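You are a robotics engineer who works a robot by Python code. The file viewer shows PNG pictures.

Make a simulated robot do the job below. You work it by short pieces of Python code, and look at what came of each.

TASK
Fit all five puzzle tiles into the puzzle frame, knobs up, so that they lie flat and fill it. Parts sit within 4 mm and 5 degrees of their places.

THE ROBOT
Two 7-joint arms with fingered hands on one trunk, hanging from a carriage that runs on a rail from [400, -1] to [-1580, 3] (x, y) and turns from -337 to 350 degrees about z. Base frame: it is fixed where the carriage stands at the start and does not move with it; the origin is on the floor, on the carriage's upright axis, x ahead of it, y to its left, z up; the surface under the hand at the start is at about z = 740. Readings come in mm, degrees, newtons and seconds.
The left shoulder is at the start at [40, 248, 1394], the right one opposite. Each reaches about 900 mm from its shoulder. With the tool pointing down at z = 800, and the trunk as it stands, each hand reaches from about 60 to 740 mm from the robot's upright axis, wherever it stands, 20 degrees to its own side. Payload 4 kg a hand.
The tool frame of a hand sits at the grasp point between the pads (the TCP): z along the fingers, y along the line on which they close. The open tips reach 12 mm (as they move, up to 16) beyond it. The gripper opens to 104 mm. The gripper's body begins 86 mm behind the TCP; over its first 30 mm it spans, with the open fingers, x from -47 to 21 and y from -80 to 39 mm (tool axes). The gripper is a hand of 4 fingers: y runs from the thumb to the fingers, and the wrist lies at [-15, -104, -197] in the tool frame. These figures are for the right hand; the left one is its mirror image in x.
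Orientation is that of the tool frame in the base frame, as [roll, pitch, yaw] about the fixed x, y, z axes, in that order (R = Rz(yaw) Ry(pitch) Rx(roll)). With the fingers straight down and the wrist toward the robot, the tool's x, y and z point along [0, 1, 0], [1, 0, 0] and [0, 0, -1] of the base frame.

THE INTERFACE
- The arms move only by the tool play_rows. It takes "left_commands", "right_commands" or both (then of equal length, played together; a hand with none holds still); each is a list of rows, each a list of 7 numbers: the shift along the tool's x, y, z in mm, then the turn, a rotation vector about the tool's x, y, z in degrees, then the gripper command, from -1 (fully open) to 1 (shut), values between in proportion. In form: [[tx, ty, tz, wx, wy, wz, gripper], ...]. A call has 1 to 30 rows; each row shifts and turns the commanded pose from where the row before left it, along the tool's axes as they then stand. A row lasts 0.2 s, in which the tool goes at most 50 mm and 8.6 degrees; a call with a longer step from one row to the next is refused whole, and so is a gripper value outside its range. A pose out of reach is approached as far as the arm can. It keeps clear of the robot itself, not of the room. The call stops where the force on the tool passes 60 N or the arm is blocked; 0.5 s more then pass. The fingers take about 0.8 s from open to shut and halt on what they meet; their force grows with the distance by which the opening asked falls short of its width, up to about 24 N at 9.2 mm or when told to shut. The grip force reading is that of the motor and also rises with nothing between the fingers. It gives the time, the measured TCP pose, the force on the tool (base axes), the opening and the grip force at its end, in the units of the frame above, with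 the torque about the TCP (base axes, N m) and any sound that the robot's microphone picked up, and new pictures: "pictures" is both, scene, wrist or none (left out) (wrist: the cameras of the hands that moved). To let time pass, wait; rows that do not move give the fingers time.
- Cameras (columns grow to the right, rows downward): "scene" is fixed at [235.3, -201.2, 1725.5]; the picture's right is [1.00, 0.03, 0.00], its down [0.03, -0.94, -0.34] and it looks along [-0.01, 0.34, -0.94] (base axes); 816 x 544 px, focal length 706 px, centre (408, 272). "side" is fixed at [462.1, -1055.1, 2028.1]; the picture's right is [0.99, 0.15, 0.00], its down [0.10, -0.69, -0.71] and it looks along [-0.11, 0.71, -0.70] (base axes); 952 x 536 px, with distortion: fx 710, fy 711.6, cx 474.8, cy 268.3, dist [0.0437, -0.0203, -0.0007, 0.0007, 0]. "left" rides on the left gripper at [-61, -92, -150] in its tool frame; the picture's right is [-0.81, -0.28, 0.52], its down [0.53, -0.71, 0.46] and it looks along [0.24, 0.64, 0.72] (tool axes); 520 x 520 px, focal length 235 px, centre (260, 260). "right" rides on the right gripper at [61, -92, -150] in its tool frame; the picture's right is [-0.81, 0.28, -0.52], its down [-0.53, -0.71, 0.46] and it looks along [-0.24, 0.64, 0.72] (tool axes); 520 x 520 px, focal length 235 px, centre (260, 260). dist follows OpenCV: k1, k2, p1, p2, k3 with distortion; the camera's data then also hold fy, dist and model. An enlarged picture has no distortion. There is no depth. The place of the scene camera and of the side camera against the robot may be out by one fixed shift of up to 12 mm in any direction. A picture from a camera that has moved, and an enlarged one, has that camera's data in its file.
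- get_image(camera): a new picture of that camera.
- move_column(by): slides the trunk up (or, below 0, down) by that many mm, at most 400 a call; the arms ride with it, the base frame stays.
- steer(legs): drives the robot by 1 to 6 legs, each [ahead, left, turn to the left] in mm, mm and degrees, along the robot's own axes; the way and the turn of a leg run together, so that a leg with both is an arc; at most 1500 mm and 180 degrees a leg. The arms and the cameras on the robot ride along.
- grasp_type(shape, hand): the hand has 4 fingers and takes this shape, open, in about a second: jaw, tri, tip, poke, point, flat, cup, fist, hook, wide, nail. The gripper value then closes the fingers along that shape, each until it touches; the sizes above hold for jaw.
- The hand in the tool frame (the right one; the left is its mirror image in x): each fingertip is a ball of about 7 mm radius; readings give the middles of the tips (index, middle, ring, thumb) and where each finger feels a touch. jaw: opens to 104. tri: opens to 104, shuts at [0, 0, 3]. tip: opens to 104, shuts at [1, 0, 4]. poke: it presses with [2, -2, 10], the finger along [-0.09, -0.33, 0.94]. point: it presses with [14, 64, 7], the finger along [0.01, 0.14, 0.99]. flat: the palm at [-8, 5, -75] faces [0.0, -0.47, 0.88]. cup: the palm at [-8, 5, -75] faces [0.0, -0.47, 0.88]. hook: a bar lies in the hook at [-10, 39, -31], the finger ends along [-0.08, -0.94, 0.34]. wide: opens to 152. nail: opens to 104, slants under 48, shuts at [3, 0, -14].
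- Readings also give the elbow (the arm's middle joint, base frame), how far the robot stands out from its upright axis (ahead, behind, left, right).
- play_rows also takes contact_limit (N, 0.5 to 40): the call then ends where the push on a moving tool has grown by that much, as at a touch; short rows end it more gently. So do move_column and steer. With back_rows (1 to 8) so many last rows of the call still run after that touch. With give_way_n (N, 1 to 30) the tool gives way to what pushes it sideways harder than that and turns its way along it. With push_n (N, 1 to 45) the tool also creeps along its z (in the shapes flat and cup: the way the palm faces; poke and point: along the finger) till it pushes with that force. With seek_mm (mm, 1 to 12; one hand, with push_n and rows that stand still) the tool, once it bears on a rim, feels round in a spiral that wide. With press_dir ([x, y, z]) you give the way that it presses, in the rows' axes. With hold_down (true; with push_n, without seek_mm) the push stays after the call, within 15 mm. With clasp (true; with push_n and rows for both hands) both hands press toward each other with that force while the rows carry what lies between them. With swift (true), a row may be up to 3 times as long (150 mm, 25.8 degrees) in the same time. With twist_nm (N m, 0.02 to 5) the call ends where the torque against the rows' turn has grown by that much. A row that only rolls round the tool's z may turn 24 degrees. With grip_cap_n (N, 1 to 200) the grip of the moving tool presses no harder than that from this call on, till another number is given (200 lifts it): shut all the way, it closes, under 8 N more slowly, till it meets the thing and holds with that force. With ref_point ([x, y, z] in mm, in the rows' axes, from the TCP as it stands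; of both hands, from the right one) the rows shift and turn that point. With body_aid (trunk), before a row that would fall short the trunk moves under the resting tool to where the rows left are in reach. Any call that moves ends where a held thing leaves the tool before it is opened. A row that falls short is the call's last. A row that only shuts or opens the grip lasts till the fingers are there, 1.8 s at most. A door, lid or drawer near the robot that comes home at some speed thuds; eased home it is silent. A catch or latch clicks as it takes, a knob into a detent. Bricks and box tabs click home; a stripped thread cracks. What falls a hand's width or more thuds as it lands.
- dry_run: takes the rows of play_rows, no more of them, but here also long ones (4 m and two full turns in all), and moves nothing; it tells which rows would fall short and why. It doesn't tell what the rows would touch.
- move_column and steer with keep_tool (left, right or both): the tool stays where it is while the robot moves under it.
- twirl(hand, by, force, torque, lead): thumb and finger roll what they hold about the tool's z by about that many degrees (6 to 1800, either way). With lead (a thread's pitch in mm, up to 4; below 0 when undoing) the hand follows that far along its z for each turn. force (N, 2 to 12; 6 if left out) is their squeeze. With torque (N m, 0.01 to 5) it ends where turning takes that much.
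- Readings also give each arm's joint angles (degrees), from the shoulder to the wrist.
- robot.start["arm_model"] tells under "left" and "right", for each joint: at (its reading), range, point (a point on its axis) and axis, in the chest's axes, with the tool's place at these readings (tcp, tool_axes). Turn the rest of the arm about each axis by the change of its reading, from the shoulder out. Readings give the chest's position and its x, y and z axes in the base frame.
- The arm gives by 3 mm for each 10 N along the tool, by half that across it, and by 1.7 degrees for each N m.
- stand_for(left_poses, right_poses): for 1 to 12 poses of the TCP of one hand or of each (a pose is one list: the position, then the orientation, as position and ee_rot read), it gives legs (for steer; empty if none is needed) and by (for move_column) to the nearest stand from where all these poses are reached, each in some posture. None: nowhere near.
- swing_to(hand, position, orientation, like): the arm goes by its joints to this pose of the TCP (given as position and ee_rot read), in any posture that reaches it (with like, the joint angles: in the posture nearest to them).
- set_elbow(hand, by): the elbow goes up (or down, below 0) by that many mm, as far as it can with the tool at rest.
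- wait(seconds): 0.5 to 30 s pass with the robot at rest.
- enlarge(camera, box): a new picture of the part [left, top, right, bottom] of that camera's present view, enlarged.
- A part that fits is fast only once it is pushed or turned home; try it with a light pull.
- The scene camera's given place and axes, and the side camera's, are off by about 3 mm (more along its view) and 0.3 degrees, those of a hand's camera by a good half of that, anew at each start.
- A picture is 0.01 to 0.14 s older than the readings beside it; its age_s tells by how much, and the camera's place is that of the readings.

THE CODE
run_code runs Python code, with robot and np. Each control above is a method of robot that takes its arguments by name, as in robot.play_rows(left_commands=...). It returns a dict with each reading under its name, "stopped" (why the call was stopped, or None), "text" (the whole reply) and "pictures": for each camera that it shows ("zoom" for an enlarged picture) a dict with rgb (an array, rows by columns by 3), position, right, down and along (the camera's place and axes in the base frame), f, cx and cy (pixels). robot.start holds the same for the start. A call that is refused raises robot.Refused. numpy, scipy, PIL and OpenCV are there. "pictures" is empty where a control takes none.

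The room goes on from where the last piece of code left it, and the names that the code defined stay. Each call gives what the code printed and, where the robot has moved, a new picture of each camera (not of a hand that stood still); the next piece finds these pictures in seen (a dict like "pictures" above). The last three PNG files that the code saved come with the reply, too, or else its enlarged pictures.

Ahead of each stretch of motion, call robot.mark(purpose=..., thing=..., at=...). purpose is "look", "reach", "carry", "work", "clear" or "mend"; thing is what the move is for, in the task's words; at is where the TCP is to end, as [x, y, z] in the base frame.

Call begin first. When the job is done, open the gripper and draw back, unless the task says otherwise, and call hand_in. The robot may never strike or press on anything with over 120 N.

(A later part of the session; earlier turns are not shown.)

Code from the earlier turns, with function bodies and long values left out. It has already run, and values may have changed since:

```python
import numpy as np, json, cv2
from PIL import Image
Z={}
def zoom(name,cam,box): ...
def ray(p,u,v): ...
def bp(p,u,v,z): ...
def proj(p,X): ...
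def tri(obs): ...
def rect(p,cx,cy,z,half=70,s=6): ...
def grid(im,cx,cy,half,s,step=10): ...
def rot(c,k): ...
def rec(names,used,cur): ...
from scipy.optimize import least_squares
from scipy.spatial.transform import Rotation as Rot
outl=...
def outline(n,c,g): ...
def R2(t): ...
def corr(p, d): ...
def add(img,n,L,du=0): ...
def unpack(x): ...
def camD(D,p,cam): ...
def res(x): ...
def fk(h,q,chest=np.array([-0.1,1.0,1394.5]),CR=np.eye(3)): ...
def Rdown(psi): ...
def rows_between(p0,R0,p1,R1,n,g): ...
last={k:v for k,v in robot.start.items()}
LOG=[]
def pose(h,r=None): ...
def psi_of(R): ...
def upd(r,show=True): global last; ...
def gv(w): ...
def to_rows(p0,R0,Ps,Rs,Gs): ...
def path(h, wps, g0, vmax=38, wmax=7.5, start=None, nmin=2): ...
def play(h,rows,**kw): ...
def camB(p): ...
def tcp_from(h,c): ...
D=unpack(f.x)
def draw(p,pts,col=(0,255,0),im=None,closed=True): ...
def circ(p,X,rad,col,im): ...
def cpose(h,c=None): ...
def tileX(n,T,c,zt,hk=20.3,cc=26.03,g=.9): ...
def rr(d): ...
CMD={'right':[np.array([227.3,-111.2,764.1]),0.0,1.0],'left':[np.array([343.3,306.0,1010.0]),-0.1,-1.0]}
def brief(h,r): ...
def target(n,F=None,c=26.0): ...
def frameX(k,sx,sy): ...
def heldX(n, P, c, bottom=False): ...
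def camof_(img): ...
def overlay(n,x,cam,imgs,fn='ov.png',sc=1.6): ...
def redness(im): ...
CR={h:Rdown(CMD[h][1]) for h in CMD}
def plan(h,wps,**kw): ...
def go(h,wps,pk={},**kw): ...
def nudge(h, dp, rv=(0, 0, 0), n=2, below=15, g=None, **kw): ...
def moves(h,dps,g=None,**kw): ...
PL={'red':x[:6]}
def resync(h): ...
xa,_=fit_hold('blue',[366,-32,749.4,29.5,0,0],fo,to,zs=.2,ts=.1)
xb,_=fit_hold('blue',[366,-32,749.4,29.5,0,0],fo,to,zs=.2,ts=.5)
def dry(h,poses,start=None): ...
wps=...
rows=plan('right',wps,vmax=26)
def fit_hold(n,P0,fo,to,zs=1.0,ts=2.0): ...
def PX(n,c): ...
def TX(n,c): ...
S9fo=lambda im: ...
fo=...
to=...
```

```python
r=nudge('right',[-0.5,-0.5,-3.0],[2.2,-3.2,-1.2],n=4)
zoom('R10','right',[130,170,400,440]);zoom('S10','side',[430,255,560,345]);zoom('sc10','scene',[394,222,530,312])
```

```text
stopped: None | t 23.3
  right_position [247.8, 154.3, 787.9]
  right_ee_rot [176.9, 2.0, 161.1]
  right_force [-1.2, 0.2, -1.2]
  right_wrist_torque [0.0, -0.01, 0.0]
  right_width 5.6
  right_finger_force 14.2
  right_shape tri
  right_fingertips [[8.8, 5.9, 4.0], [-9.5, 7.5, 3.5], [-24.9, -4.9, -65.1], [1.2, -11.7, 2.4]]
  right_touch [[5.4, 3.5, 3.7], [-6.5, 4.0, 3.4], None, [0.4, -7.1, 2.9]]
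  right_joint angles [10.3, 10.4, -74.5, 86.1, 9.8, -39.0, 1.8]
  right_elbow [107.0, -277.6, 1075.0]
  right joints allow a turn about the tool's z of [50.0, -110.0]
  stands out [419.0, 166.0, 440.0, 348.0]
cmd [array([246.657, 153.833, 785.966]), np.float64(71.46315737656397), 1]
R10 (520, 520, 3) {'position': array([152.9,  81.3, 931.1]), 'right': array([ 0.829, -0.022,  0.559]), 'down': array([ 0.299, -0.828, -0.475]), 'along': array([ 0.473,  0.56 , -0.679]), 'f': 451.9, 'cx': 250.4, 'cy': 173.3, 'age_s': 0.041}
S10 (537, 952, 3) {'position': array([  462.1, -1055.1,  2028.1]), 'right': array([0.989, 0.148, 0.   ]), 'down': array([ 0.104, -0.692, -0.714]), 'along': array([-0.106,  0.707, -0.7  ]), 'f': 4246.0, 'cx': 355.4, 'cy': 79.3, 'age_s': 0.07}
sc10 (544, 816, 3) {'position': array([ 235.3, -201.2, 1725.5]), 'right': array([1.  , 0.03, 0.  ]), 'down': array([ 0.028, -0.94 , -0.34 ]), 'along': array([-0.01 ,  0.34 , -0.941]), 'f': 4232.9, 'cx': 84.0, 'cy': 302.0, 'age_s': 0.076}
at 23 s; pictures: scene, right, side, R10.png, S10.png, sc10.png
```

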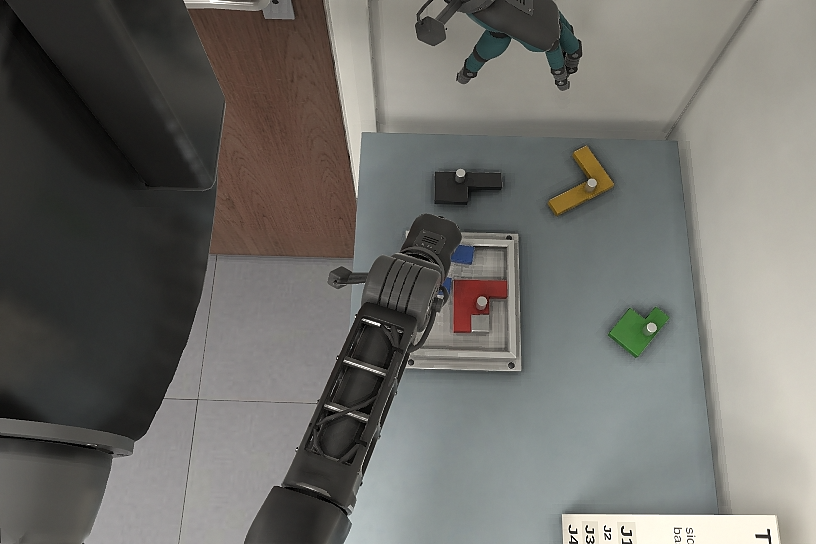

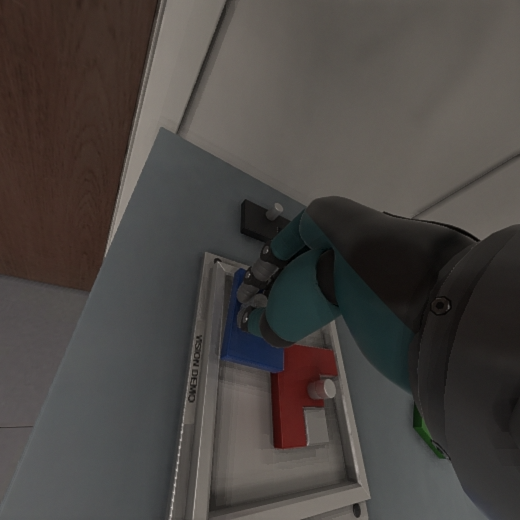

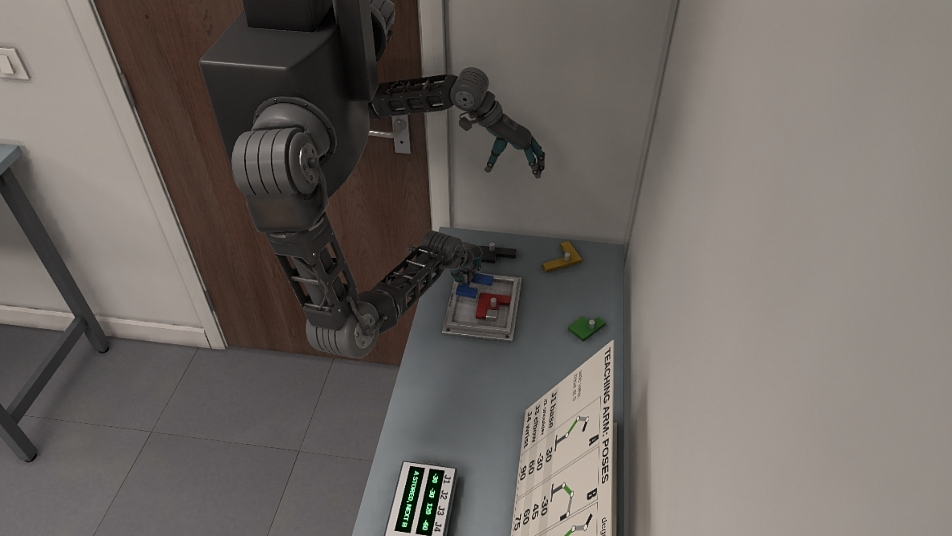

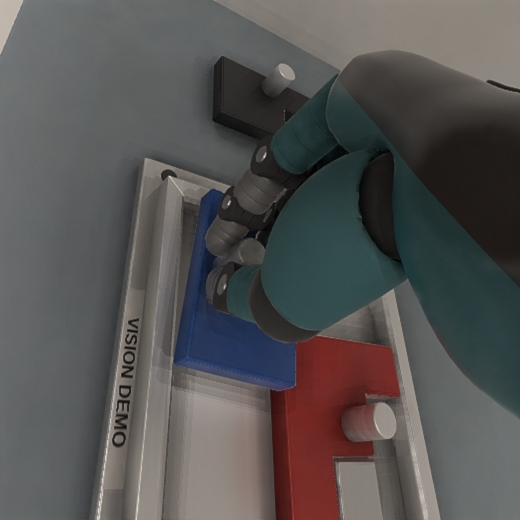

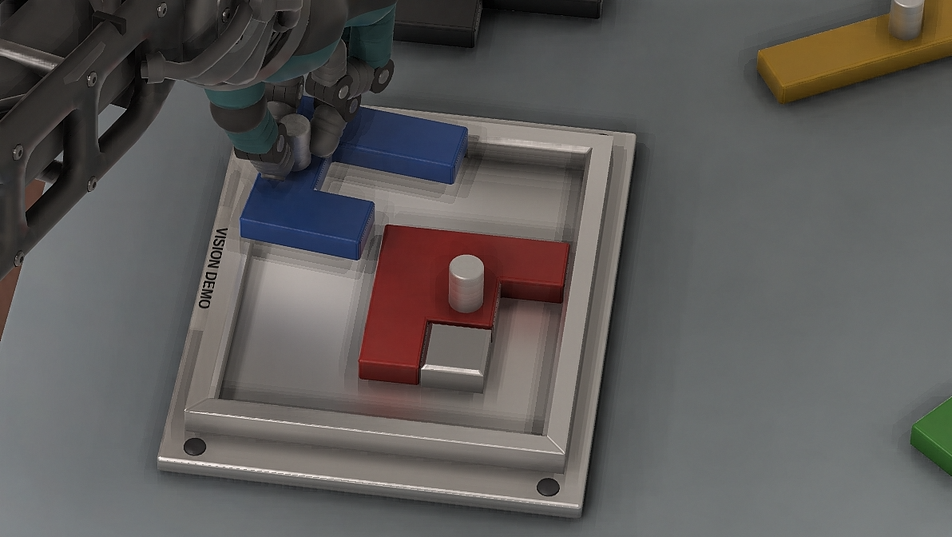

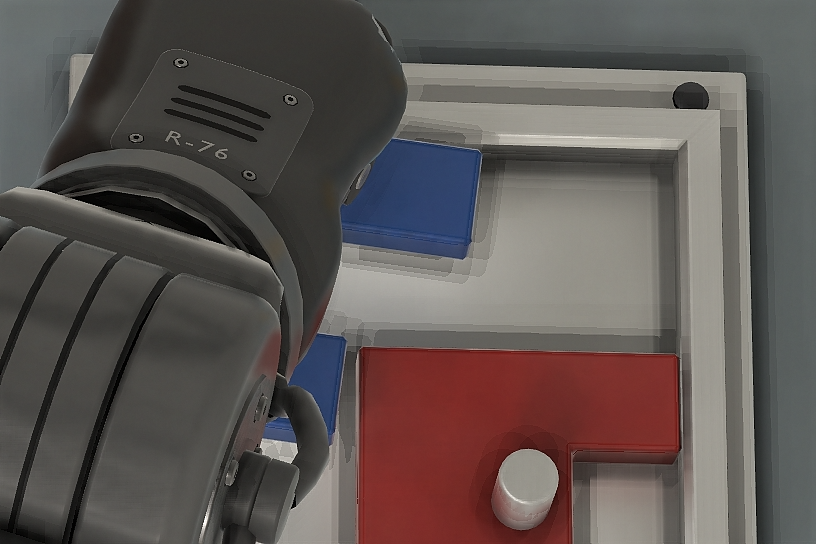

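```python
fo=[('R10',frameX('s',-1,1),(169,175)),('R10',PX('red','k'),(385,420)),('R10',PX('red',(3,3)),(391,346)),('R10',PX('red',(3,2)),(400,396)),('R10',TX('black','k'),(286,72)),('R10',TX('black',(0,2)),(223,55)),
('sc10',frameX('o',1,1),(720,110)),('sc10',frameX('s',1,1),(691,98)),('sc10',PX('red','k'),(530,476))]+S9fo('S10')
to=[('S10',(0,3),0,(241,219)),('S10',(0,1),0,(360,239)),('S10',(1,1),0,(374,202)),('S10',(1,2),0,(315,189)),('S10',(2,0),0,(456,164)),('S10',(3,0),0,(468,128)),
('sc10',(3,0),0,(482,151)),('sc10',(2,0),0,(470,241)),('sc10',(1,1),0,(346,337)),('R10',(3,3),0,(211,189)),('R10',(0,3),0,(186,357)),('R10',(0,1),0,(296,386)),('R10',(0,3),1,(174,361))]
x,cam=fit_hold('blue',[249,155,772,85,0,0],fo,to)
print([heldX('blue',x[:6],c,True).round(1) for c in outl['blue']])
zoom('R10b','right',[215,250,305,340]); zoom('S10b','side',[440,262,500,302])
```

```text
tile [249.114 155.976 772.69   83.248  -1.677  -0.658] +- [0.198 0.361 0.569 0.297 0.643 0.7  ]
cam [-0.447  0.04   0.288  0.006 -0.01  -0.031 -0.06   0.04   0.042 -0.235]
res [ 0.6  1.1 -0.3 -1.   0.1  1.1  0.3 -0.4  0.8 -0.4 -0.7  0.1 -0.9 -0.2  0.5 -0.2 -1.   0.7 -0.5  0.4  1.9 -1.7  0.1 -0.  -0.5  0.4  0.3  0.  -0.4  0.2  0.5
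 -0.4 -0.2  0.3  0.5 -0.5 -0.3 -0.3 -0.3  1.3  0.8 -1.  -0.8  0.1 -1.4  1.4  0.3 -0.6  0.1 -0.5  0.5  0.9  1.1 -0.7 -0.3 -0.2 -0.  -0.3  0.2 -1.  -1.3  1.7]
to go: dx,dy,dth [ 0.112 -0.648  6.589]
[array([282.6, 113.3, 762.7]), array([285.5, 137.3, 762. ]), array([259.6, 140.4, 761.7]), array([262.9, 168.1, 760.9]), array([314.6, 162. , 761.7]), array([317.5, 186. , 761. ]), array([241.7, 194.9, 759.9]), array([232.7, 119.2, 762. ])]
R10b (520, 520, 3) {'position': array([152.9,  81.3, 931.1]), 'right': array([ 0.829, -0.022,  0.559]), 'down': array([ 0.299, -0.828, -0.475]), 'along': array([ 0.473,  0.56 , -0.679]), 'f': 1355.7, 'cx': 260.0, 'cy': 57.8, 'age_s': 0.041}
S10b (537, 952, 3) {'position': array([  462.1, -1055.1,  2028.1]), 'right': array([0.989, 0.148, 0.   ]), 'down': array([ 0.104, -0.692, -0.714]), 'along': array([-0.106,  0.707, -0.7  ]), 'f': 9547.1, 'cx': 540.4, 'cy': 84.9, 'age_s': 0.07}
at 23 s; pictures: R10b.png, S10b.png
```

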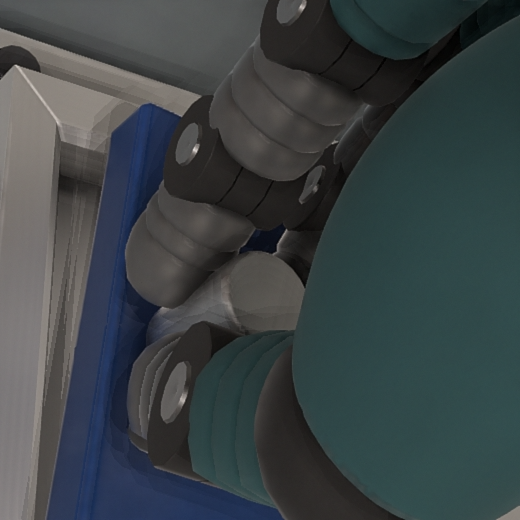

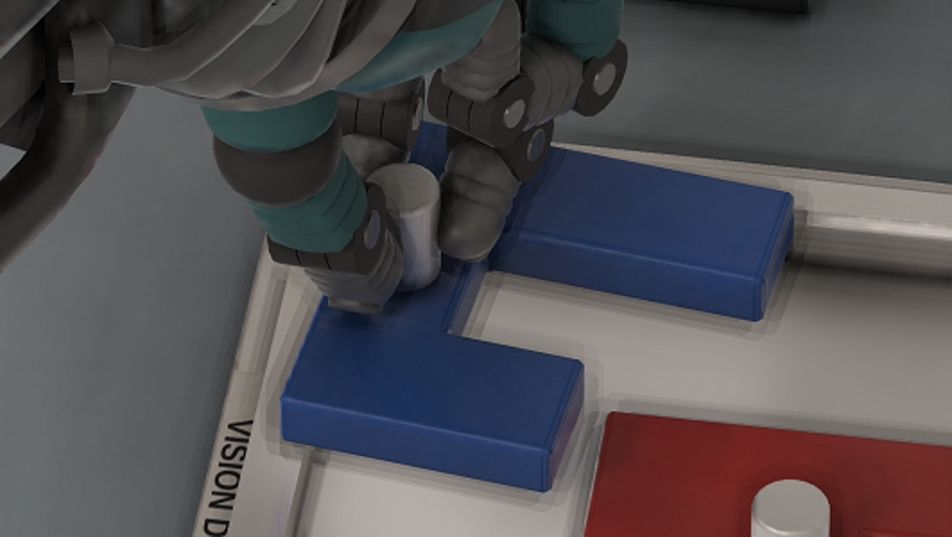

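```python
a=cv2.resize(Z['R9']['rgb'][130:330,180:310],None,fx=4,fy=4,interpolation=cv2.INTER_CUBIC)
b=cv2.resize(Z['R10']['rgb'][130:330,180:310],None,fx=4,fy=4,interpolation=cv2.INTER_CUBIC)
ga=cv2.cvtColor(a,cv2.COLOR_RGB2GRAY).astype(float);gb=cv2.cvtColor(b,cv2.COLOR_RGB2GRAY).astype(float)
m=np.clip(np.stack([ga,gb,gb],-1)*2,0,255).astype(np.uint8)
Image.fromarray(np.hstack([np.clip(a*1.6,0,255).astype(np.uint8),np.clip(b*1.6,0,255).astype(np.uint8),m])).save('cmp.png')
```

```text
at 23 s; pictures: cmp.png
```

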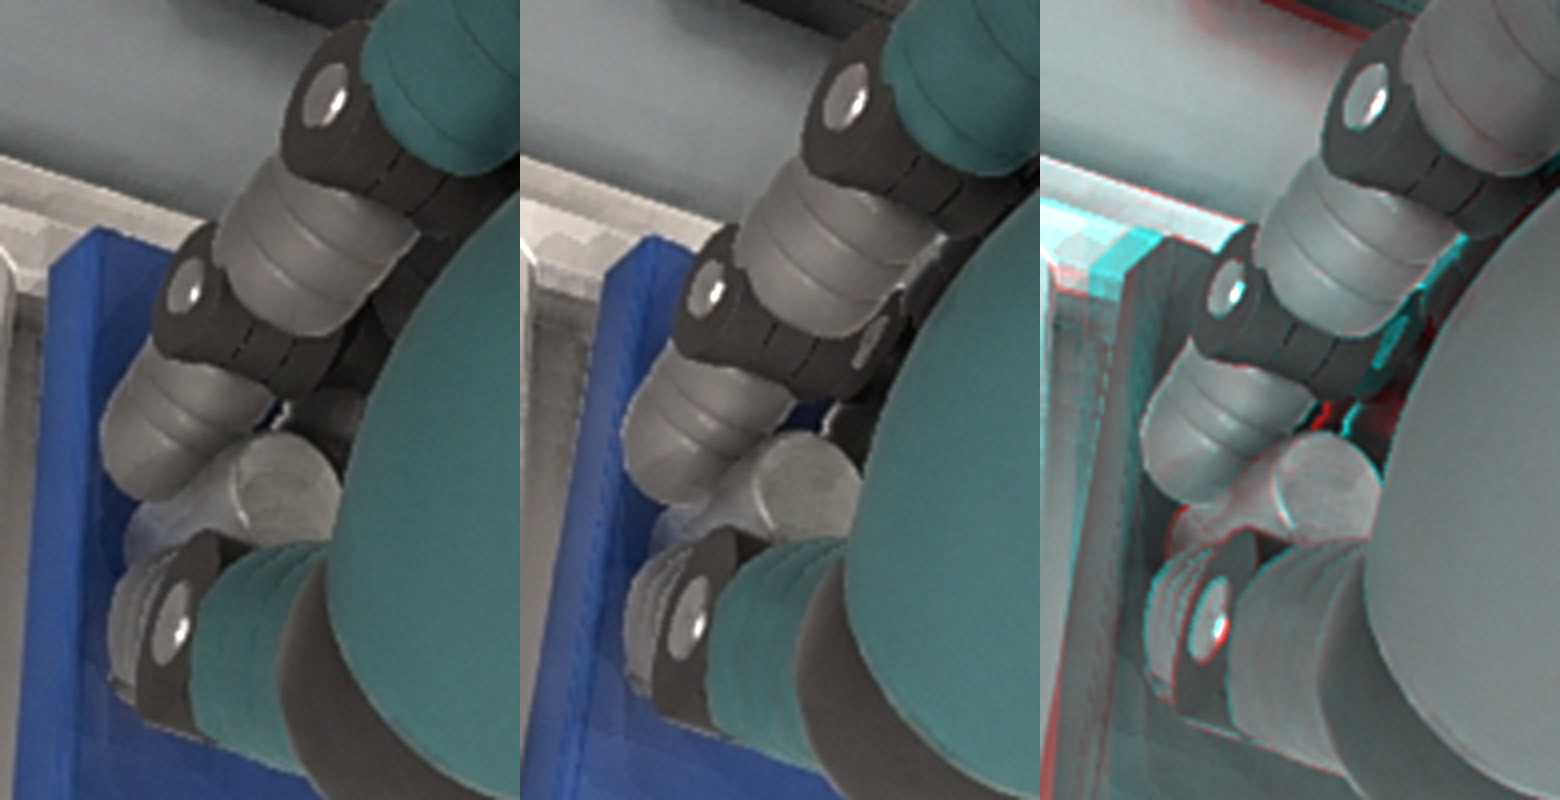

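```python
r=nudge('right',[0.0,-0.4,0.0],[1.4,0.5,6.6],n=4)
zoom('R11','right',[130,170,400,440]);zoom('S11','side',[430,255,560,345]);zoom('sc11','scene',[394,222,530,312])
```

```text
stopped: None | t 24.6
  right_position [245.7, 153.4, 787.7]
  right_ee_rot [175.7, 1.4, 167.8]
  right_force [-0.3, 0.7, -1.5]
  right_wrist_torque [0.01, 0.0, -0.02]
  right_width 5.0
  right_finger_force 14.7
  right_shape tri
  right_fingertips [[8.8, 5.9, 4.0], [-9.5, 7.5, 3.5], [-24.9, -4.9, -65.1], [1.2, -11.7, 2.4]]
  right_touch [[5.2, 2.6, 3.8], [-7.9, 4.3, 3.7], None, [0.0, -6.7, 2.9]]
  right_joint angles [15.4, 12.1, -78.7, 85.3, 20.3, -35.8, -5.4]
  right_elbow [134.4, -288.5, 1082.5]
  right joints allow a turn about the tool's z of [50.0, -110.0]
  stands out [419.0, 166.0, 440.0, 356.0]
cmd [array([246.809, 153.075, 785.961]), np.float64(78.00868483685413), 1]
R11 (520, 520, 3) {'position': array([160.8,  65.6, 928.2]), 'right': array([0.83 , 0.059, 0.554]), 'down': array([ 0.386, -0.778, -0.496]), 'along': array([ 0.402,  0.626, -0.668]), 'f': 451.9, 'cx': 250.4, 'cy': 173.3, 'age_s': 0.037}
S11 (537, 952, 3) {'position': array([  462.1, -1055.1,  2028.1]), 'right': array([0.989, 0.148, 0.   ]), 'down': array([ 0.104, -0.692, -0.714]), 'along': array([-0.106,  0.707, -0.7  ]), 'f': 4246.0, 'cx': 355.4, 'cy': 79.3, 'age_s': 0.1}
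sc11 (544, 816, 3) {'position': array([ 235.3, -201.2, 1725.5]), 'right': array([1.  , 0.03, 0.  ]), 'down': array([ 0.028, -0.94 , -0.34 ]), 'along': array([-0.01 ,  0.34 , -0.941]), 'f': 4232.9, 'cx': 84.0, 'cy': 302.0, 'age_s': 0.106}
at 25 s; pictures: scene, right, side, R11.png, S11.png, sc11.png
```

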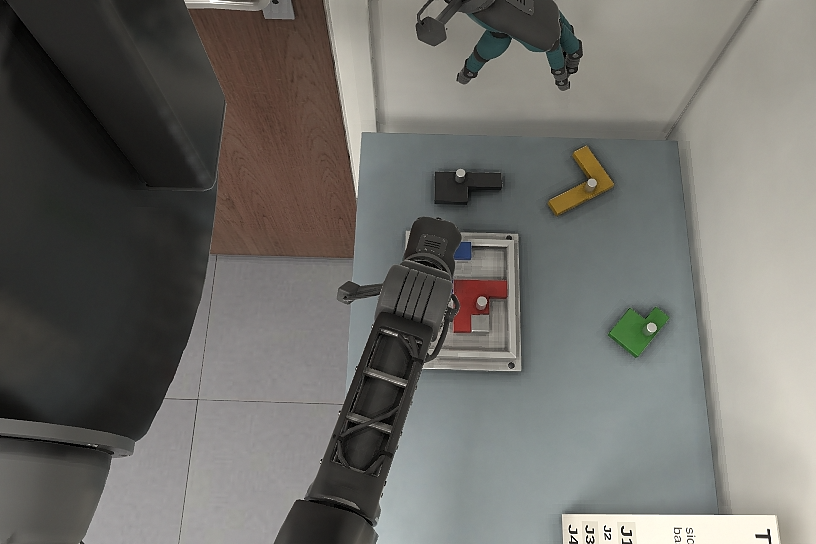

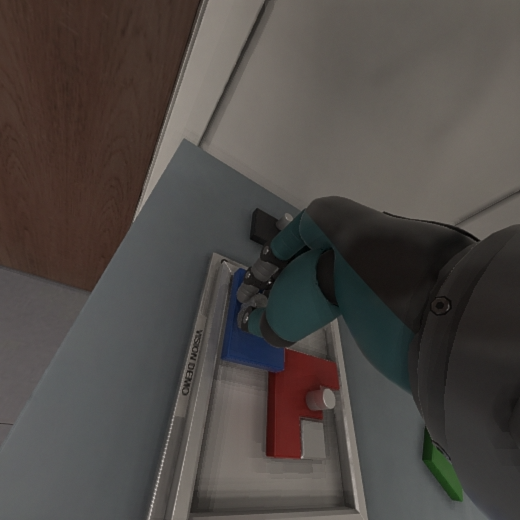

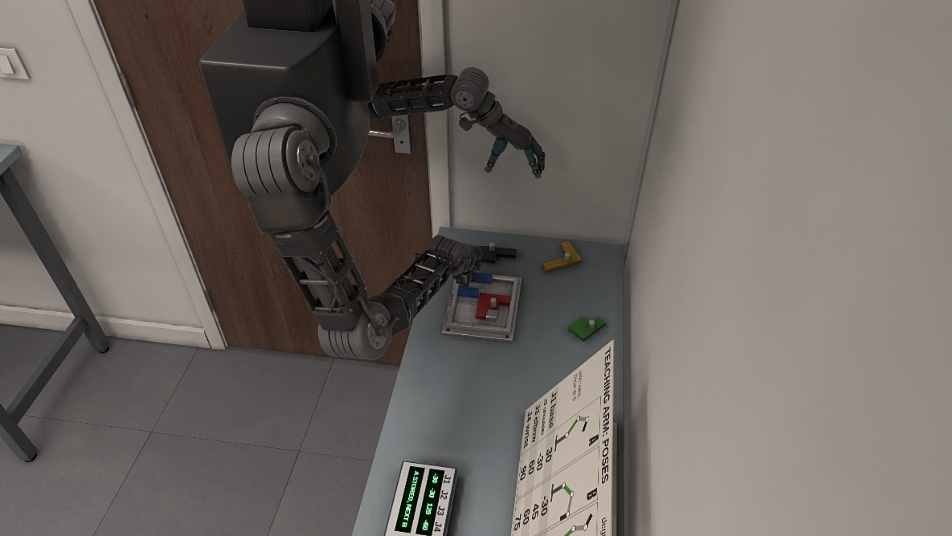

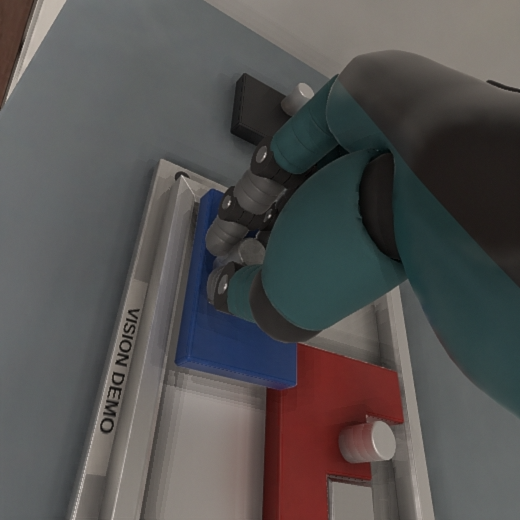

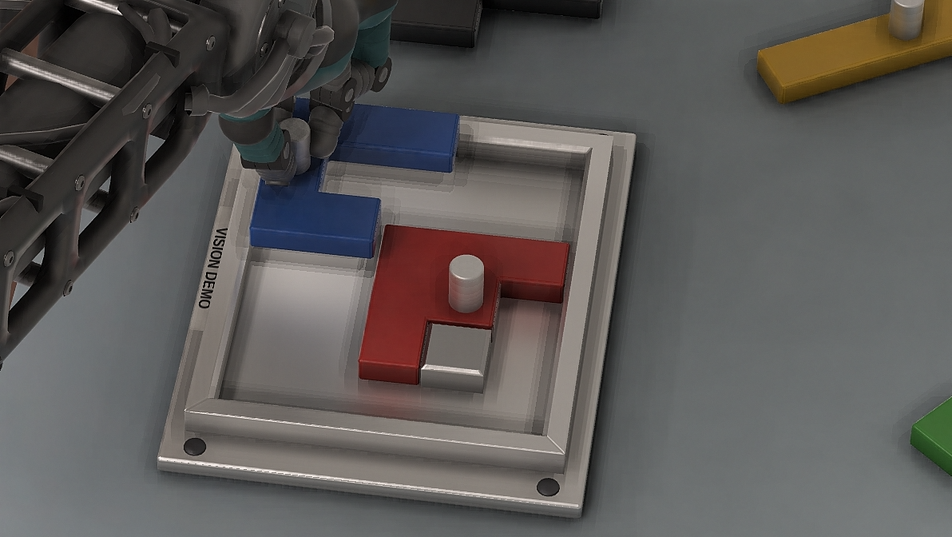

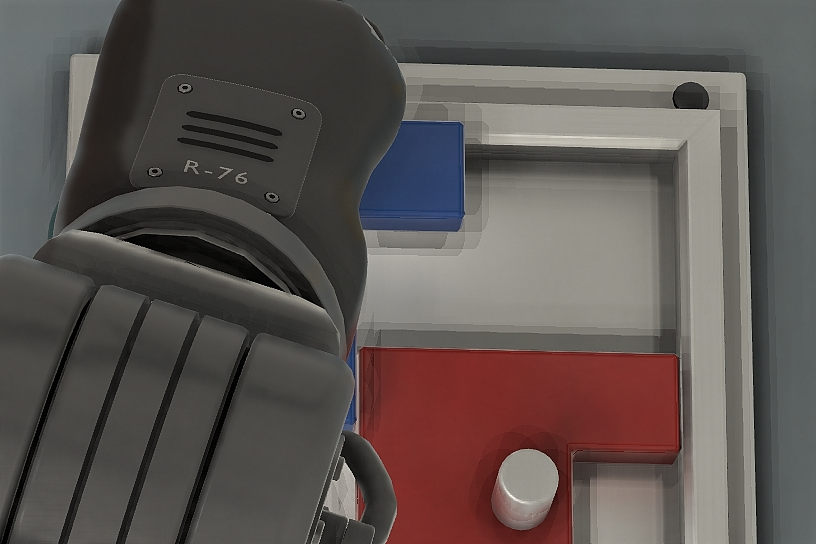

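```python
fo=[('R11',frameX('s',-1,1),(182,177)),('R11',PX('red','k'),(383,440)),('R11',PX('red',(3,3)),(397,371)),('R11',PX('red',(3,2)),(403,424)),('R11',TX('black',(0,2)),(245,73)),
('sc11',frameX('o',1,1),(720,110)),('sc11',frameX('s',1,1),(691,98)),('sc11',PX('red','k'),(530,476))]+S9fo('S11')
to=[('S11',(0,3),0,(251,227)),('S11',(0,1),0,(374,237)),('S11',(1,1),0,(380,199)),('S11',(1,2),0,(319,191)),('S11',(2,0),0,(453,152)),('S11',(3,0),0,(459,115)),
('sc11',(3,0),0,(463,123)),('sc11',(2,0),0,(465,213)),('R11',(3,3),0,(211,189)),('R11',(0,3),0,(187,359)),('R11',(0,1),0,(297,385)),('R11',(0,3),1,(175,363))]
x,cam=fit_hold('blue',[249,155,772.5,90,0,0],fo,to)
print([heldX('blue',x[:6],c,True).round(1) for c in outl['blue']])
print([heldX('blue',np.r_[target('blue')[:2],758,target('blue')[2],0,0],c,True).round(1) for c in outl['blue']])
```

```text
tile [248.955 155.257 771.907  90.544  -0.074  -0.16 ] +- [0.207 0.418 0.59  0.308 0.641 0.764]
cam [ 1.369 -0.425  0.849  0.067  0.001 -0.145 -0.156  0.047  0.073 -0.239]
res [ 0.4  1.6  0.1 -0.5 -0.5  0.7  0.5 -1.1 -0.8 -0.8 -0.5 -0.2  0.9 -0.2 -0.6  0.7 -0.6  0.5  1.8 -1.6  0.   0.  -0.6  0.4  0.2  0.  -0.5  0.2  0.4 -0.4 -0.3
  0.3  0.4 -0.5 -0.2  0.  -0.7  1.5  0.7 -1.5 -0.5 -0.3 -0.2  1.9  0.6 -0.7  0.2 -1.3 -0.4  1.  -0.1  0.2  0.9 -0.6  0.5 -0.5 -0.4  1.2]
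to go: dx,dy,dth [ 0.271  0.071 -0.707]
[array([287.5, 117.5, 760.5]), array([287.3, 141.7, 760.4]), array([261.2, 141.4, 760.4]), array([261. , 169.3, 760.3]), array([313.1, 169.8, 760.5]), array([312.8, 194. , 760.4]), array([236.5, 193.3, 760.2]), array([237.3, 117. , 760.3])]
[array([287.3, 117.1, 746.4]), array([287.3, 141.3, 746.4]), array([261.3, 141.3, 746.4]), array([261.4, 169.2, 746.4]), array([313.5, 169.1, 746.4]), array([313.5, 193.3, 746.4]), array([237.2, 193.5, 746.4]), array([237. , 117.2, 746.4])]
at 25 s; pictures: none, as the robot has not moved
```

```python
def insert(h,dxy,dth,dzs,tilt=(0,0),**kw):
    p,ps,g=CMD[h]; R=CR[h]; piv=p-np.array([0,0,15.])
    Q=Rot.from_rotvec(np.radians([*tilt,dth])).as_matrix(); p1=piv+Q@(p-piv)+np.array([*dxy,0])
    Ps=[p1+np.array([0,0,-z]) for z in np.cumsum(dzs)]
    r=robot.play_rows(**{h+'_commands':to_rows(p,R,Ps,[Q@R]*len(Ps),[g]*len(Ps))},**kw); upd(r,False)
    CMD[h]=[Ps[-1],psi_of(Q@R),g]; CR[h]=Q@R; brief(h,r); print('cmd',CMD[h]); return r
r=insert('right',(0.2,0.1),-0.5,[1,2.5,3.5,3.5,2.5,1.3],contact_limit=4)
zoom('R12','right',[130,170,400,440]);zoom('S12','side',[430,255,560,345]);zoom('sc12','scene',[394,222,530,312])
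```

```text
stopped: None | t 26.1
  right_position [247.2, 152.7, 774.1]
  right_ee_rot [175.7, 1.2, 167.3]
  right_force [-0.1, 0.3, -1.7]
  right_wrist_torque [-0.02, 0.02, 0.01]
  right_width 5.2
  right_finger_force 14.0
  right_shape tri
  right_fingertips [[8.9, 5.1, 4.4], [-10.3, 8.2, 3.4], [-24.9, -4.9, -65.1], [0.0, -12.1, 2.1]]
  right_touch [[5.1, 3.2, 4.0], [-6.8, 3.6, 3.8], None, [-1.1, -6.8, 3.0]]
  right_joint angles [15.1, 11.2, -78.7, 82.2, 20.2, -33.6, -5.7]
  right_elbow [130.7, -280.9, 1082.1]
  right joints allow a turn about the tool's z of [50.0, -100.0]
  stands out [419.0, 166.0, 440.0, 352.0]
cmd [array([247.009, 153.175, 771.661]), np.float64(77.50868483685414), 1]
R12 (520, 520, 3) {'position': array([162.1,  66.2, 913. ]), 'right': array([0.83 , 0.052, 0.555]), 'down': array([ 0.381, -0.78 , -0.497]), 'along': array([ 0.406,  0.624, -0.668]), 'f': 451.9, 'cx': 250.4, 'cy': 173.3, 'age_s': 0.016}
S12 (537, 952, 3) {'position': array([  462.1, -1055.1,  2028.1]), 'right': array([0.989, 0.148, 0.   ]), 'down': array([ 0.104, -0.692, -0.714]), 'along': array([-0.106,  0.707, -0.7  ]), 'f': 4246.0, 'cx': 355.4, 'cy': 79.3, 'age_s': 0.045}
sc12 (544, 816, 3) {'position': array([ 235.3, -201.2, 1725.5]), 'right': array([1.  , 0.03, 0.  ]), 'down': array([ 0.028, -0.94 , -0.34 ]), 'along': array([-0.01 ,  0.34 , -0.941]), 'f': 4232.9, 'cx': 84.0, 'cy': 302.0, 'age_s': 0.051}
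at 26 s; pictures: scene, right, side, R12.png, S12.png, sc12.png
```

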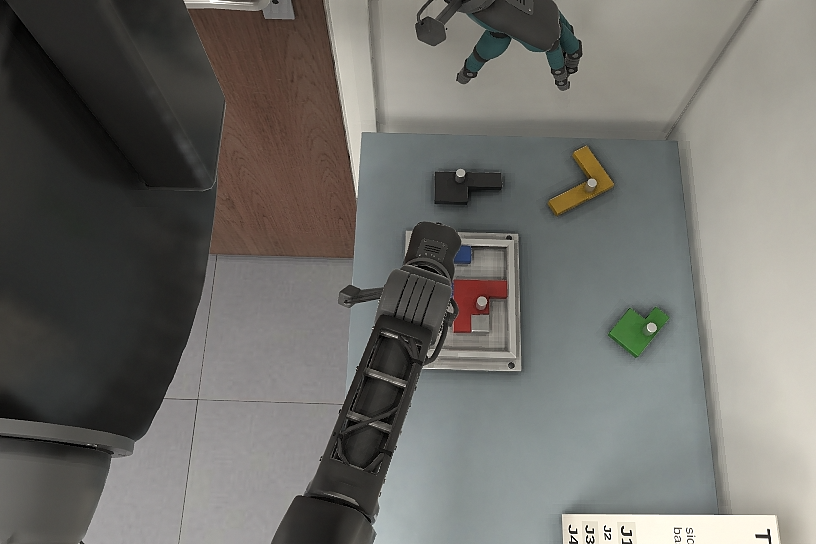

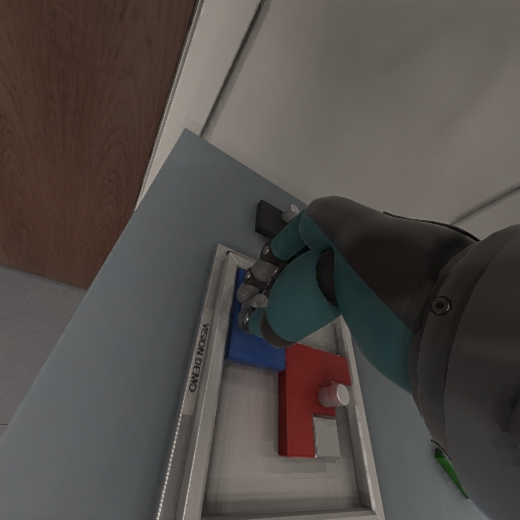

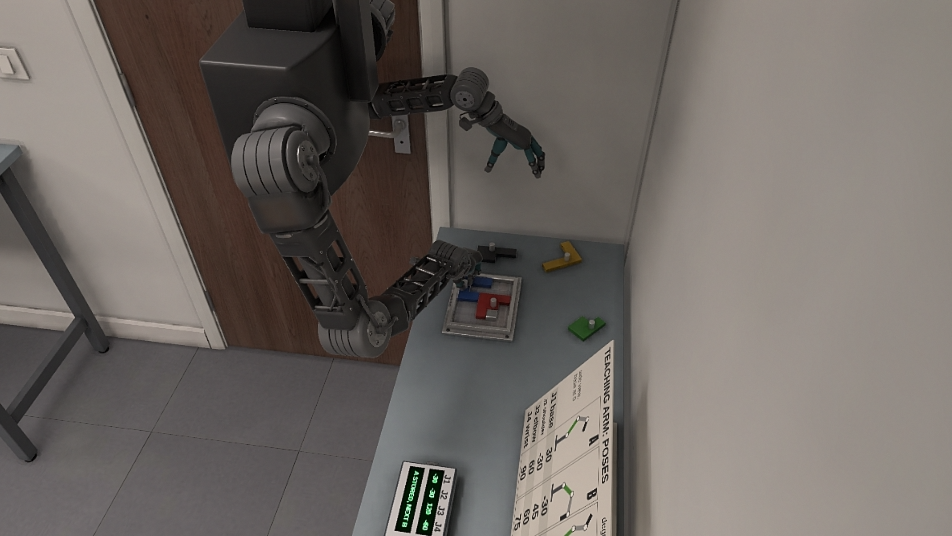

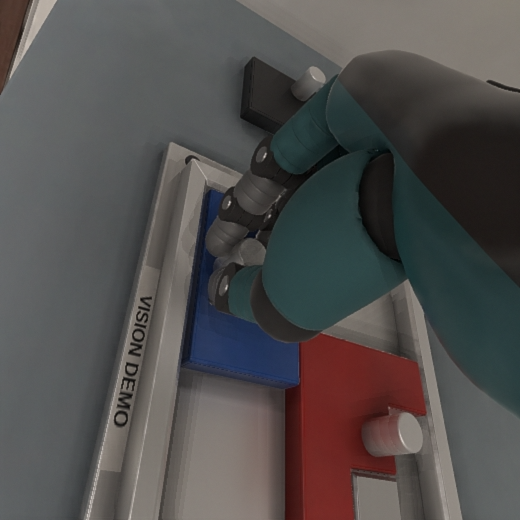

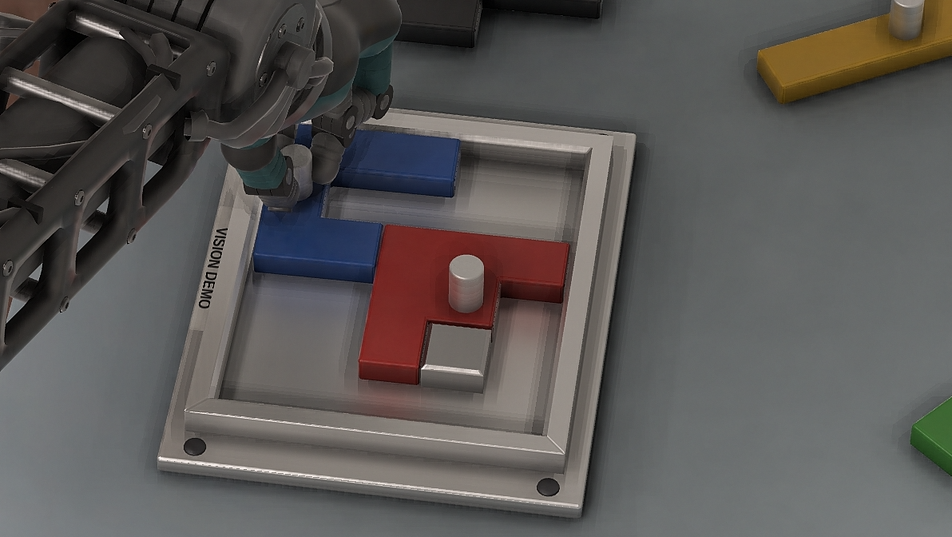

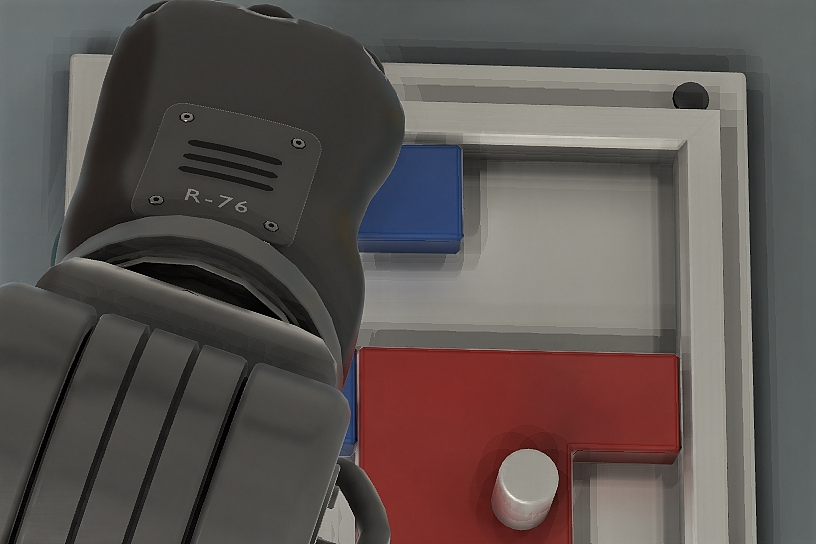

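```python
fo=[('sc12',frameX('o',1,1),(720,110)),('sc12',frameX('s',1,1),(691,98)),('sc12',PX('red','k'),(530,476))]+S9fo('S12')
to=[('S12',(0,3),0,(255,252)),('S12',(0,1),0,(375,262)),('S12',(1,1),0,(382,224)),('S12',(2,0),0,(455,177)),('S12',(3,0),0,(461,139)),('sc12',(3,0),0,(462,146)),('sc12',(2,0),0,(463,236))]
x,cam=fit_hold('blue',[249,155,757.6,90,0,0],fo,to,zs=.5,ts=.5)
def jac(h,q,**kw):
    p,R,_=fk(h,q,**kw); J=np.zeros((6,7))
    for i in range(7):
        d=np.array(q,float); d[i]+=.01; p2,R2_,_=fk(h,d,**kw)
        J[:3,i]=(p2-p)/.01; J[3:,i]=np.degrees(Rot.from_matrix(R2_@R.T).as_rotvec())/.01
    return p,R,J
def track(h,q,poses,W=np.ones(7),qr=None,k=0.0,steps=12,**kw):
    q=np.array(q,float); out=[]
    p0,R0,_=fk(h,q,**kw)
    for P,Q in poses:
        rv=Rot.from_matrix(Q@R0.T).as_rotvec()
        for s in range(1,steps+1):
            Pt=p0+(np.array(P)-p0)*s/steps; Rt=Rot.from_rotvec(rv*s/steps).as_matrix()@R0
            for it in range(2):
                p,R,J=jac(h,q,**kw); e=np.r_[Pt-p,np.degrees(Rot.from_matrix(Rt@R.T).as_rotvec())]
                Wi=np.diag(1/W); Jp=Wi@J.T@np.linalg.inv(J@Wi@J.T+1e-4*np.eye(6))
                dq=Jp@e
                if qr is not None and it==0: dq+=(np.eye(7)-Jp@J)@(k*(qr-q))
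                q+=dq
            out.append(q.copy())
        p0,R0=np.array(P,float),Q
    return np.array(out)
seq=[l for l in LOG if 'right_joint angles' in l]
Qs=[np.array(l['right_joint angles']) for l in seq]
for a,b in zip(Qs[:-1],Qs[1:]):
    if np.abs(a-b).max()>2:
        pb,Rb,ptb=fk('right',b)
        qq=track('right',a,[(pb,Rb)])[-1]
        print(b,'\n',qq.round(1),'elbow true',ptb[3].round(0),'pred',fk('right',qq)[2][3].round(0))
```

```text
tile [249.897 154.773 757.702  90.722  -0.186  -0.146] +- [0.244 0.598 0.469 0.399 0.458 0.453]
cam [ 0.     0.    -0.     0.    -0.     0.    -0.143  0.036  0.081 -0.223]
res [-0.6 -0.2  0.9 -0.2 -0.6  0.7 -0.6  0.4  1.8 -1.7  0.  -0.  -0.6  0.4  0.2 -0.  -0.5  0.2  0.4 -0.4 -0.3  0.3  0.4 -0.6 -0.9 -0.   0.2  1.3  0.8 -1.7 -0.5
  1.7  0.1 -0.2 -0.1 -1.1  0.2  0.5]
to go: dx,dy,dth [-0.671  0.556 -0.885]
[-30.2  27.6 -42.9 115.3 -37.4 -54.9  65.3] 
 [-30.7  27.1 -42.3 115.3 -37.5 -54.5  64.7] elbow true [ -90. -379. 1126.] pred [ -93. -377. 1126.]
[-27.7  25.6 -43.2 106.1 -39.5 -49.7  69.3] 
 [-28.   25.4 -42.9 106.1 -39.6 -49.5  69. ] elbow true [ -81. -368. 1117.] pred [ -82. -367. 1117.]
[ -2.6   1.6 -55.3  84.8 -26.4 -52.9  44.4] 
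 [ -2.1   1.9 -55.9  84.8 -26.1 -53.1  45. ] elbow true [  43. -231. 1069.] pred [  45. -233. 1069.]
[ -3.9   2.3 -54.7  84.8 -28.3 -49.8  47.4] 
 [ -3.8   2.3 -54.8  84.8 -28.3 -49.8  47.5] elbow true [  35. -235. 1069.] pred [  36. -235. 1069.]
[ -3.9   2.  -54.5  82.  -29.6 -47.5  48.9] 
 [ -3.8   2.  -54.6  82.  -29.6 -47.5  49. ] elbow true [  36. -234. 1069.] pred [  36. -234. 1069.]
[ -3.    2.6 -55.1  82.1 -27.2 -46.7  46.3] 
 [ -2.9   2.7 -55.2  82.1 -27.2 -46.7  46.4] elbow true [  40. -237. 1069.] pred [  41. -237. 1069.]
[ -6.4  13.1 -44.7  90.2 -23.  -47.9  48.4] 
 [ -5.7  13.8 -45.7  90.2 -22.8 -48.2  49.5] elbow true [  26. -300. 1073.] pred [  29. -303. 1074.]
[ 13.3   9.3 -75.4  85.1  16.3 -42.9  -0.6] 
 [ 15.7   9.9 -78.3  85.1  16.6 -42.3   2.6] elbow true [ 122. -270. 1080.] pred [ 134. -273. 1083.]
[ 10.3  10.4 -74.5  86.1   9.8 -39.    1.8] 
 [ 10.3  10.4 -74.5  86.1   9.8 -39.    1.7] elbow true [ 106. -277. 1077.] pred [ 106. -277. 1077.]
[ 15.4  12.1 -78.7  85.3  20.3 -35.8  -5.4] 
 [ 15.5  12.1 -78.8  85.3  20.3 -35.8  -5.3] elbow true [ 132. -286. 1084.] pred [ 132. -286. 1084.]
[ 15.1  11.2 -78.7  82.2  20.2 -33.6  -5.7] 
 [ 15.1  11.2 -78.8  82.2  20.2 -33.6  -5.6] elbow true [ 130. -281. 1083.] pred [ 130. -281. 1083.]
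at 26 s; pictures: none, as the robot has not moved
```

```python
qL=np.array(last['left_joint angles'])
def sim(h,q,poses,every=4,steps=8,show=True):
    Q=track(h,q,[(p,Rdown(ps)) for p,ps in poses],steps=steps)
    for i,qq in enumerate(Q):
        if show and (i+1)%every==0:
            p,R,pts=fk(h,qq); print(i+1,'tcp',p.round(0),'psi',round(psi_of(R)),'elbow',pts[3].round(0),'wrist',pts[5].round(0),'q',qq.round(0))
    return Q
for a in (50,70,90):
    print('a',a)
    Q=sim('left',qL,[([298,307,810],a),([298,307,764],a),([298,307,820],a),([310,230,820],a-90),([327,155,820],a-180),([327,155,772],a-180)])
```

```text
a 50
4 tcp [321. 307. 910.] psi 25 elbow [-133.  266. 1119.] wrist [ 220.  276. 1108.] q [-37.   2.   4. 131. -12. -60.  28.]
8 tcp [298. 307. 810.] psi 50 elbow [-108.  165. 1117.] wrist [ 219.  237. 1007.] q [-34. -16.   8. 113. -37. -49.  50.]
12 tcp [298. 307. 787.] psi 50 elbow [-102.  167. 1113.] wrist [219. 237. 984.] q [-32. -16.   8. 108. -39. -47.  52.]
16 tcp [298. 307. 764.] psi 50 elbow [ -94.  169. 1109.] wrist [219. 237. 961.] q [-31. -15.   9. 103. -40. -44.  55.]
20 tcp [298. 307. 792.] psi 50 elbow [-103.  166. 1114.] wrist [219. 237. 989.] q [-33. -16.   8. 109. -38. -47.  52.]
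24 tcp [298. 307. 820.] psi 50 elbow [-111.  164. 1118.] wrist [ 219.  237. 1017.] q [-34. -16.   7. 115. -37. -51.  49.]
28 tcp [304. 269. 820.] psi 5 elbow [-131.  330. 1129.] wrist [ 199.  274. 1017.] q [-38.  15.  -4. 116.  -5. -41.  23.]
32 tcp [310. 230. 820.] psi -40 elbow [ -15.  489. 1181.] wrist [ 240.  309. 1017.] q [-22.  50. -28. 112.  32. -30.  -4.]
36 tcp [319. 193. 820.] psi -85 elbow [ 101.  502. 1198.] wrist [ 324.  298. 1017.] q [ 13.  56. -60. 102.  80. -38. -63.]
40 tcp [327. 155. 820.] psi -130 elbow [ 174.  443. 1169.] wrist [ 406.  225. 1017.] q [ 28.  42. -68.  89.  85. -68. -98.]
44 tcp [327. 155. 796.] psi -130 elbow [ 174.  432. 1161.] wrist [406. 225. 993.] q [  27.   39.  -68.   84.   85.  -67. -101.]
48 tcp [327. 155. 772.] psi -130 elbow [ 175.  420. 1152.] wrist [406. 225. 969.] q [  27.   37.  -69.   79.   85.  -66. -104.]
a 70
4 tcp [321. 307. 910.] psi 35 elbow [-125.  235. 1114.] wrist [ 226.  259. 1108.] q [-36.  -3.   3. 130. -21. -63.  35.]
8 tcp [298. 307. 810.] psi 70 elbow [ -78.  132. 1114.] wrist [ 248.  214. 1007.] q [-29. -22.   9. 109. -50. -59.  68.]
12 tcp [298. 307. 787.] psi 70 elbow [ -72.  137. 1110.] wrist [248. 214. 984.] q [-27. -21.  10. 105. -51. -56.  71.]
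16 tcp [298. 307. 764.] psi 70 elbow [ -66.  142. 1106.] wrist [248. 214. 961.] q [-26. -20.  11. 100. -52. -54.  74.]
20 tcp [298. 307. 792.] psi 70 elbow [ -74.  135. 1111.] wrist [248. 214. 989.] q [-28. -21.  10. 106. -51. -57.  70.]
24 tcp [298. 307. 820.] psi 70 elbow [ -80.  129. 1116.] wrist [ 248.  214. 1017.] q [-29. -22.   9. 111. -50. -60.  67.]
28 tcp [304. 269. 820.] psi 25 elbow [-135.  250. 1119.] wrist [ 203.  238. 1017.] q [-38.   0.  -2. 116. -23. -46.  38.]
32 tcp [310. 230. 820.] psi -20 elbow [ -76.  427. 1147.] wrist [ 217.  280. 1017.] q [-31.  35. -17. 115.  11. -37.  13.]
36 tcp [319. 192. 820.] psi -65 elbow [  71.  506. 1196.] wrist [ 288.  293. 1017.] q [  4.  57. -54. 107.  59. -29. -32.]
40 tcp [327. 155. 820.] psi -110 elbow [ 150.  466. 1177.] wrist [ 377.  248. 1017.] q [ 24.  47. -66.  94.  85. -55. -83.]
44 tcp [327. 155. 796.] psi -110 elbow [ 151.  455. 1168.] wrist [377. 248. 993.] q [ 23.  44. -67.  89.  85. -54. -86.]
48 tcp [327. 155. 772.] psi -110 elbow [ 151.  443. 1158.] wrist [377. 248. 969.] q [ 23.  42. -67.  84.  86. -53. -90.]
a 90
4 tcp [321. 307. 910.] psi 45 elbow [-115.  208. 1111.] wrist [ 236.  244. 1108.] q [-34.  -7.   2. 129. -29. -66.  43.]
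8 tcp [298. 307. 810.] psi 90 elbow [ -42.  112. 1111.] wrist [ 283.  203. 1007.] q [-22. -26.  12. 105. -57. -70.  84.]
12 tcp [298. 307. 787.] psi 90 elbow [ -37.  118. 1106.] wrist [283. 203. 984.] q [-21. -25.  13. 101. -57. -68.  86.]
16 tcp [298. 307. 764.] psi 90 elbow [ -31.  125. 1102.] wrist [283. 203. 961.] q [-19. -24.  14.  96. -57. -66.  89.]
20 tcp [298. 307. 792.] psi 90 elbow [ -38.  117. 1107.] wrist [283. 203. 989.] q [-21. -25.  12. 102. -57. -68.  86.]
24 tcp [298. 307. 820.] psi 90 elbow [ -44.  109. 1112.] wrist [ 283.  203. 1017.] q [-22. -27.  11. 107. -57. -71.  82.]
28 tcp [304. 269. 820.] psi 45 elbow [-118.  186. 1117.] wrist [ 220.  205. 1017.] q [-35. -11.  -0. 114. -39. -53.  54.]
32 tcp [310. 230. 820.] psi 0 elbow [-115.  346. 1125.] wrist [ 206.  245. 1017.] q [-35.  18. -11. 116.  -8. -43.  27.]
36 tcp [318. 192. 820.] psi -45 elbow [  12.  483. 1169.] wrist [ 255.  277. 1017.] q [-13.  49. -37. 111.  31. -32.  -4.]
40 tcp [327. 155. 820.] psi -90 elbow [ 125.  483. 1184.] wrist [ 342.  259. 1017.] q [ 19.  51. -64. 100.  78. -42. -63.]
44 tcp [327. 155. 796.] psi -90 elbow [ 126.  472. 1173.] wrist [342. 259. 993.] q [ 18.  48. -65.  95.  79. -40. -66.]
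48 tcp [327. 155. 772.] psi -90 elbow [ 127.  461. 1163.] wrist [342. 259. 969.] q [ 18.  46. -65.  90.  80. -39. -70.]
at 26 s; pictures: none, as the robot has not moved
```

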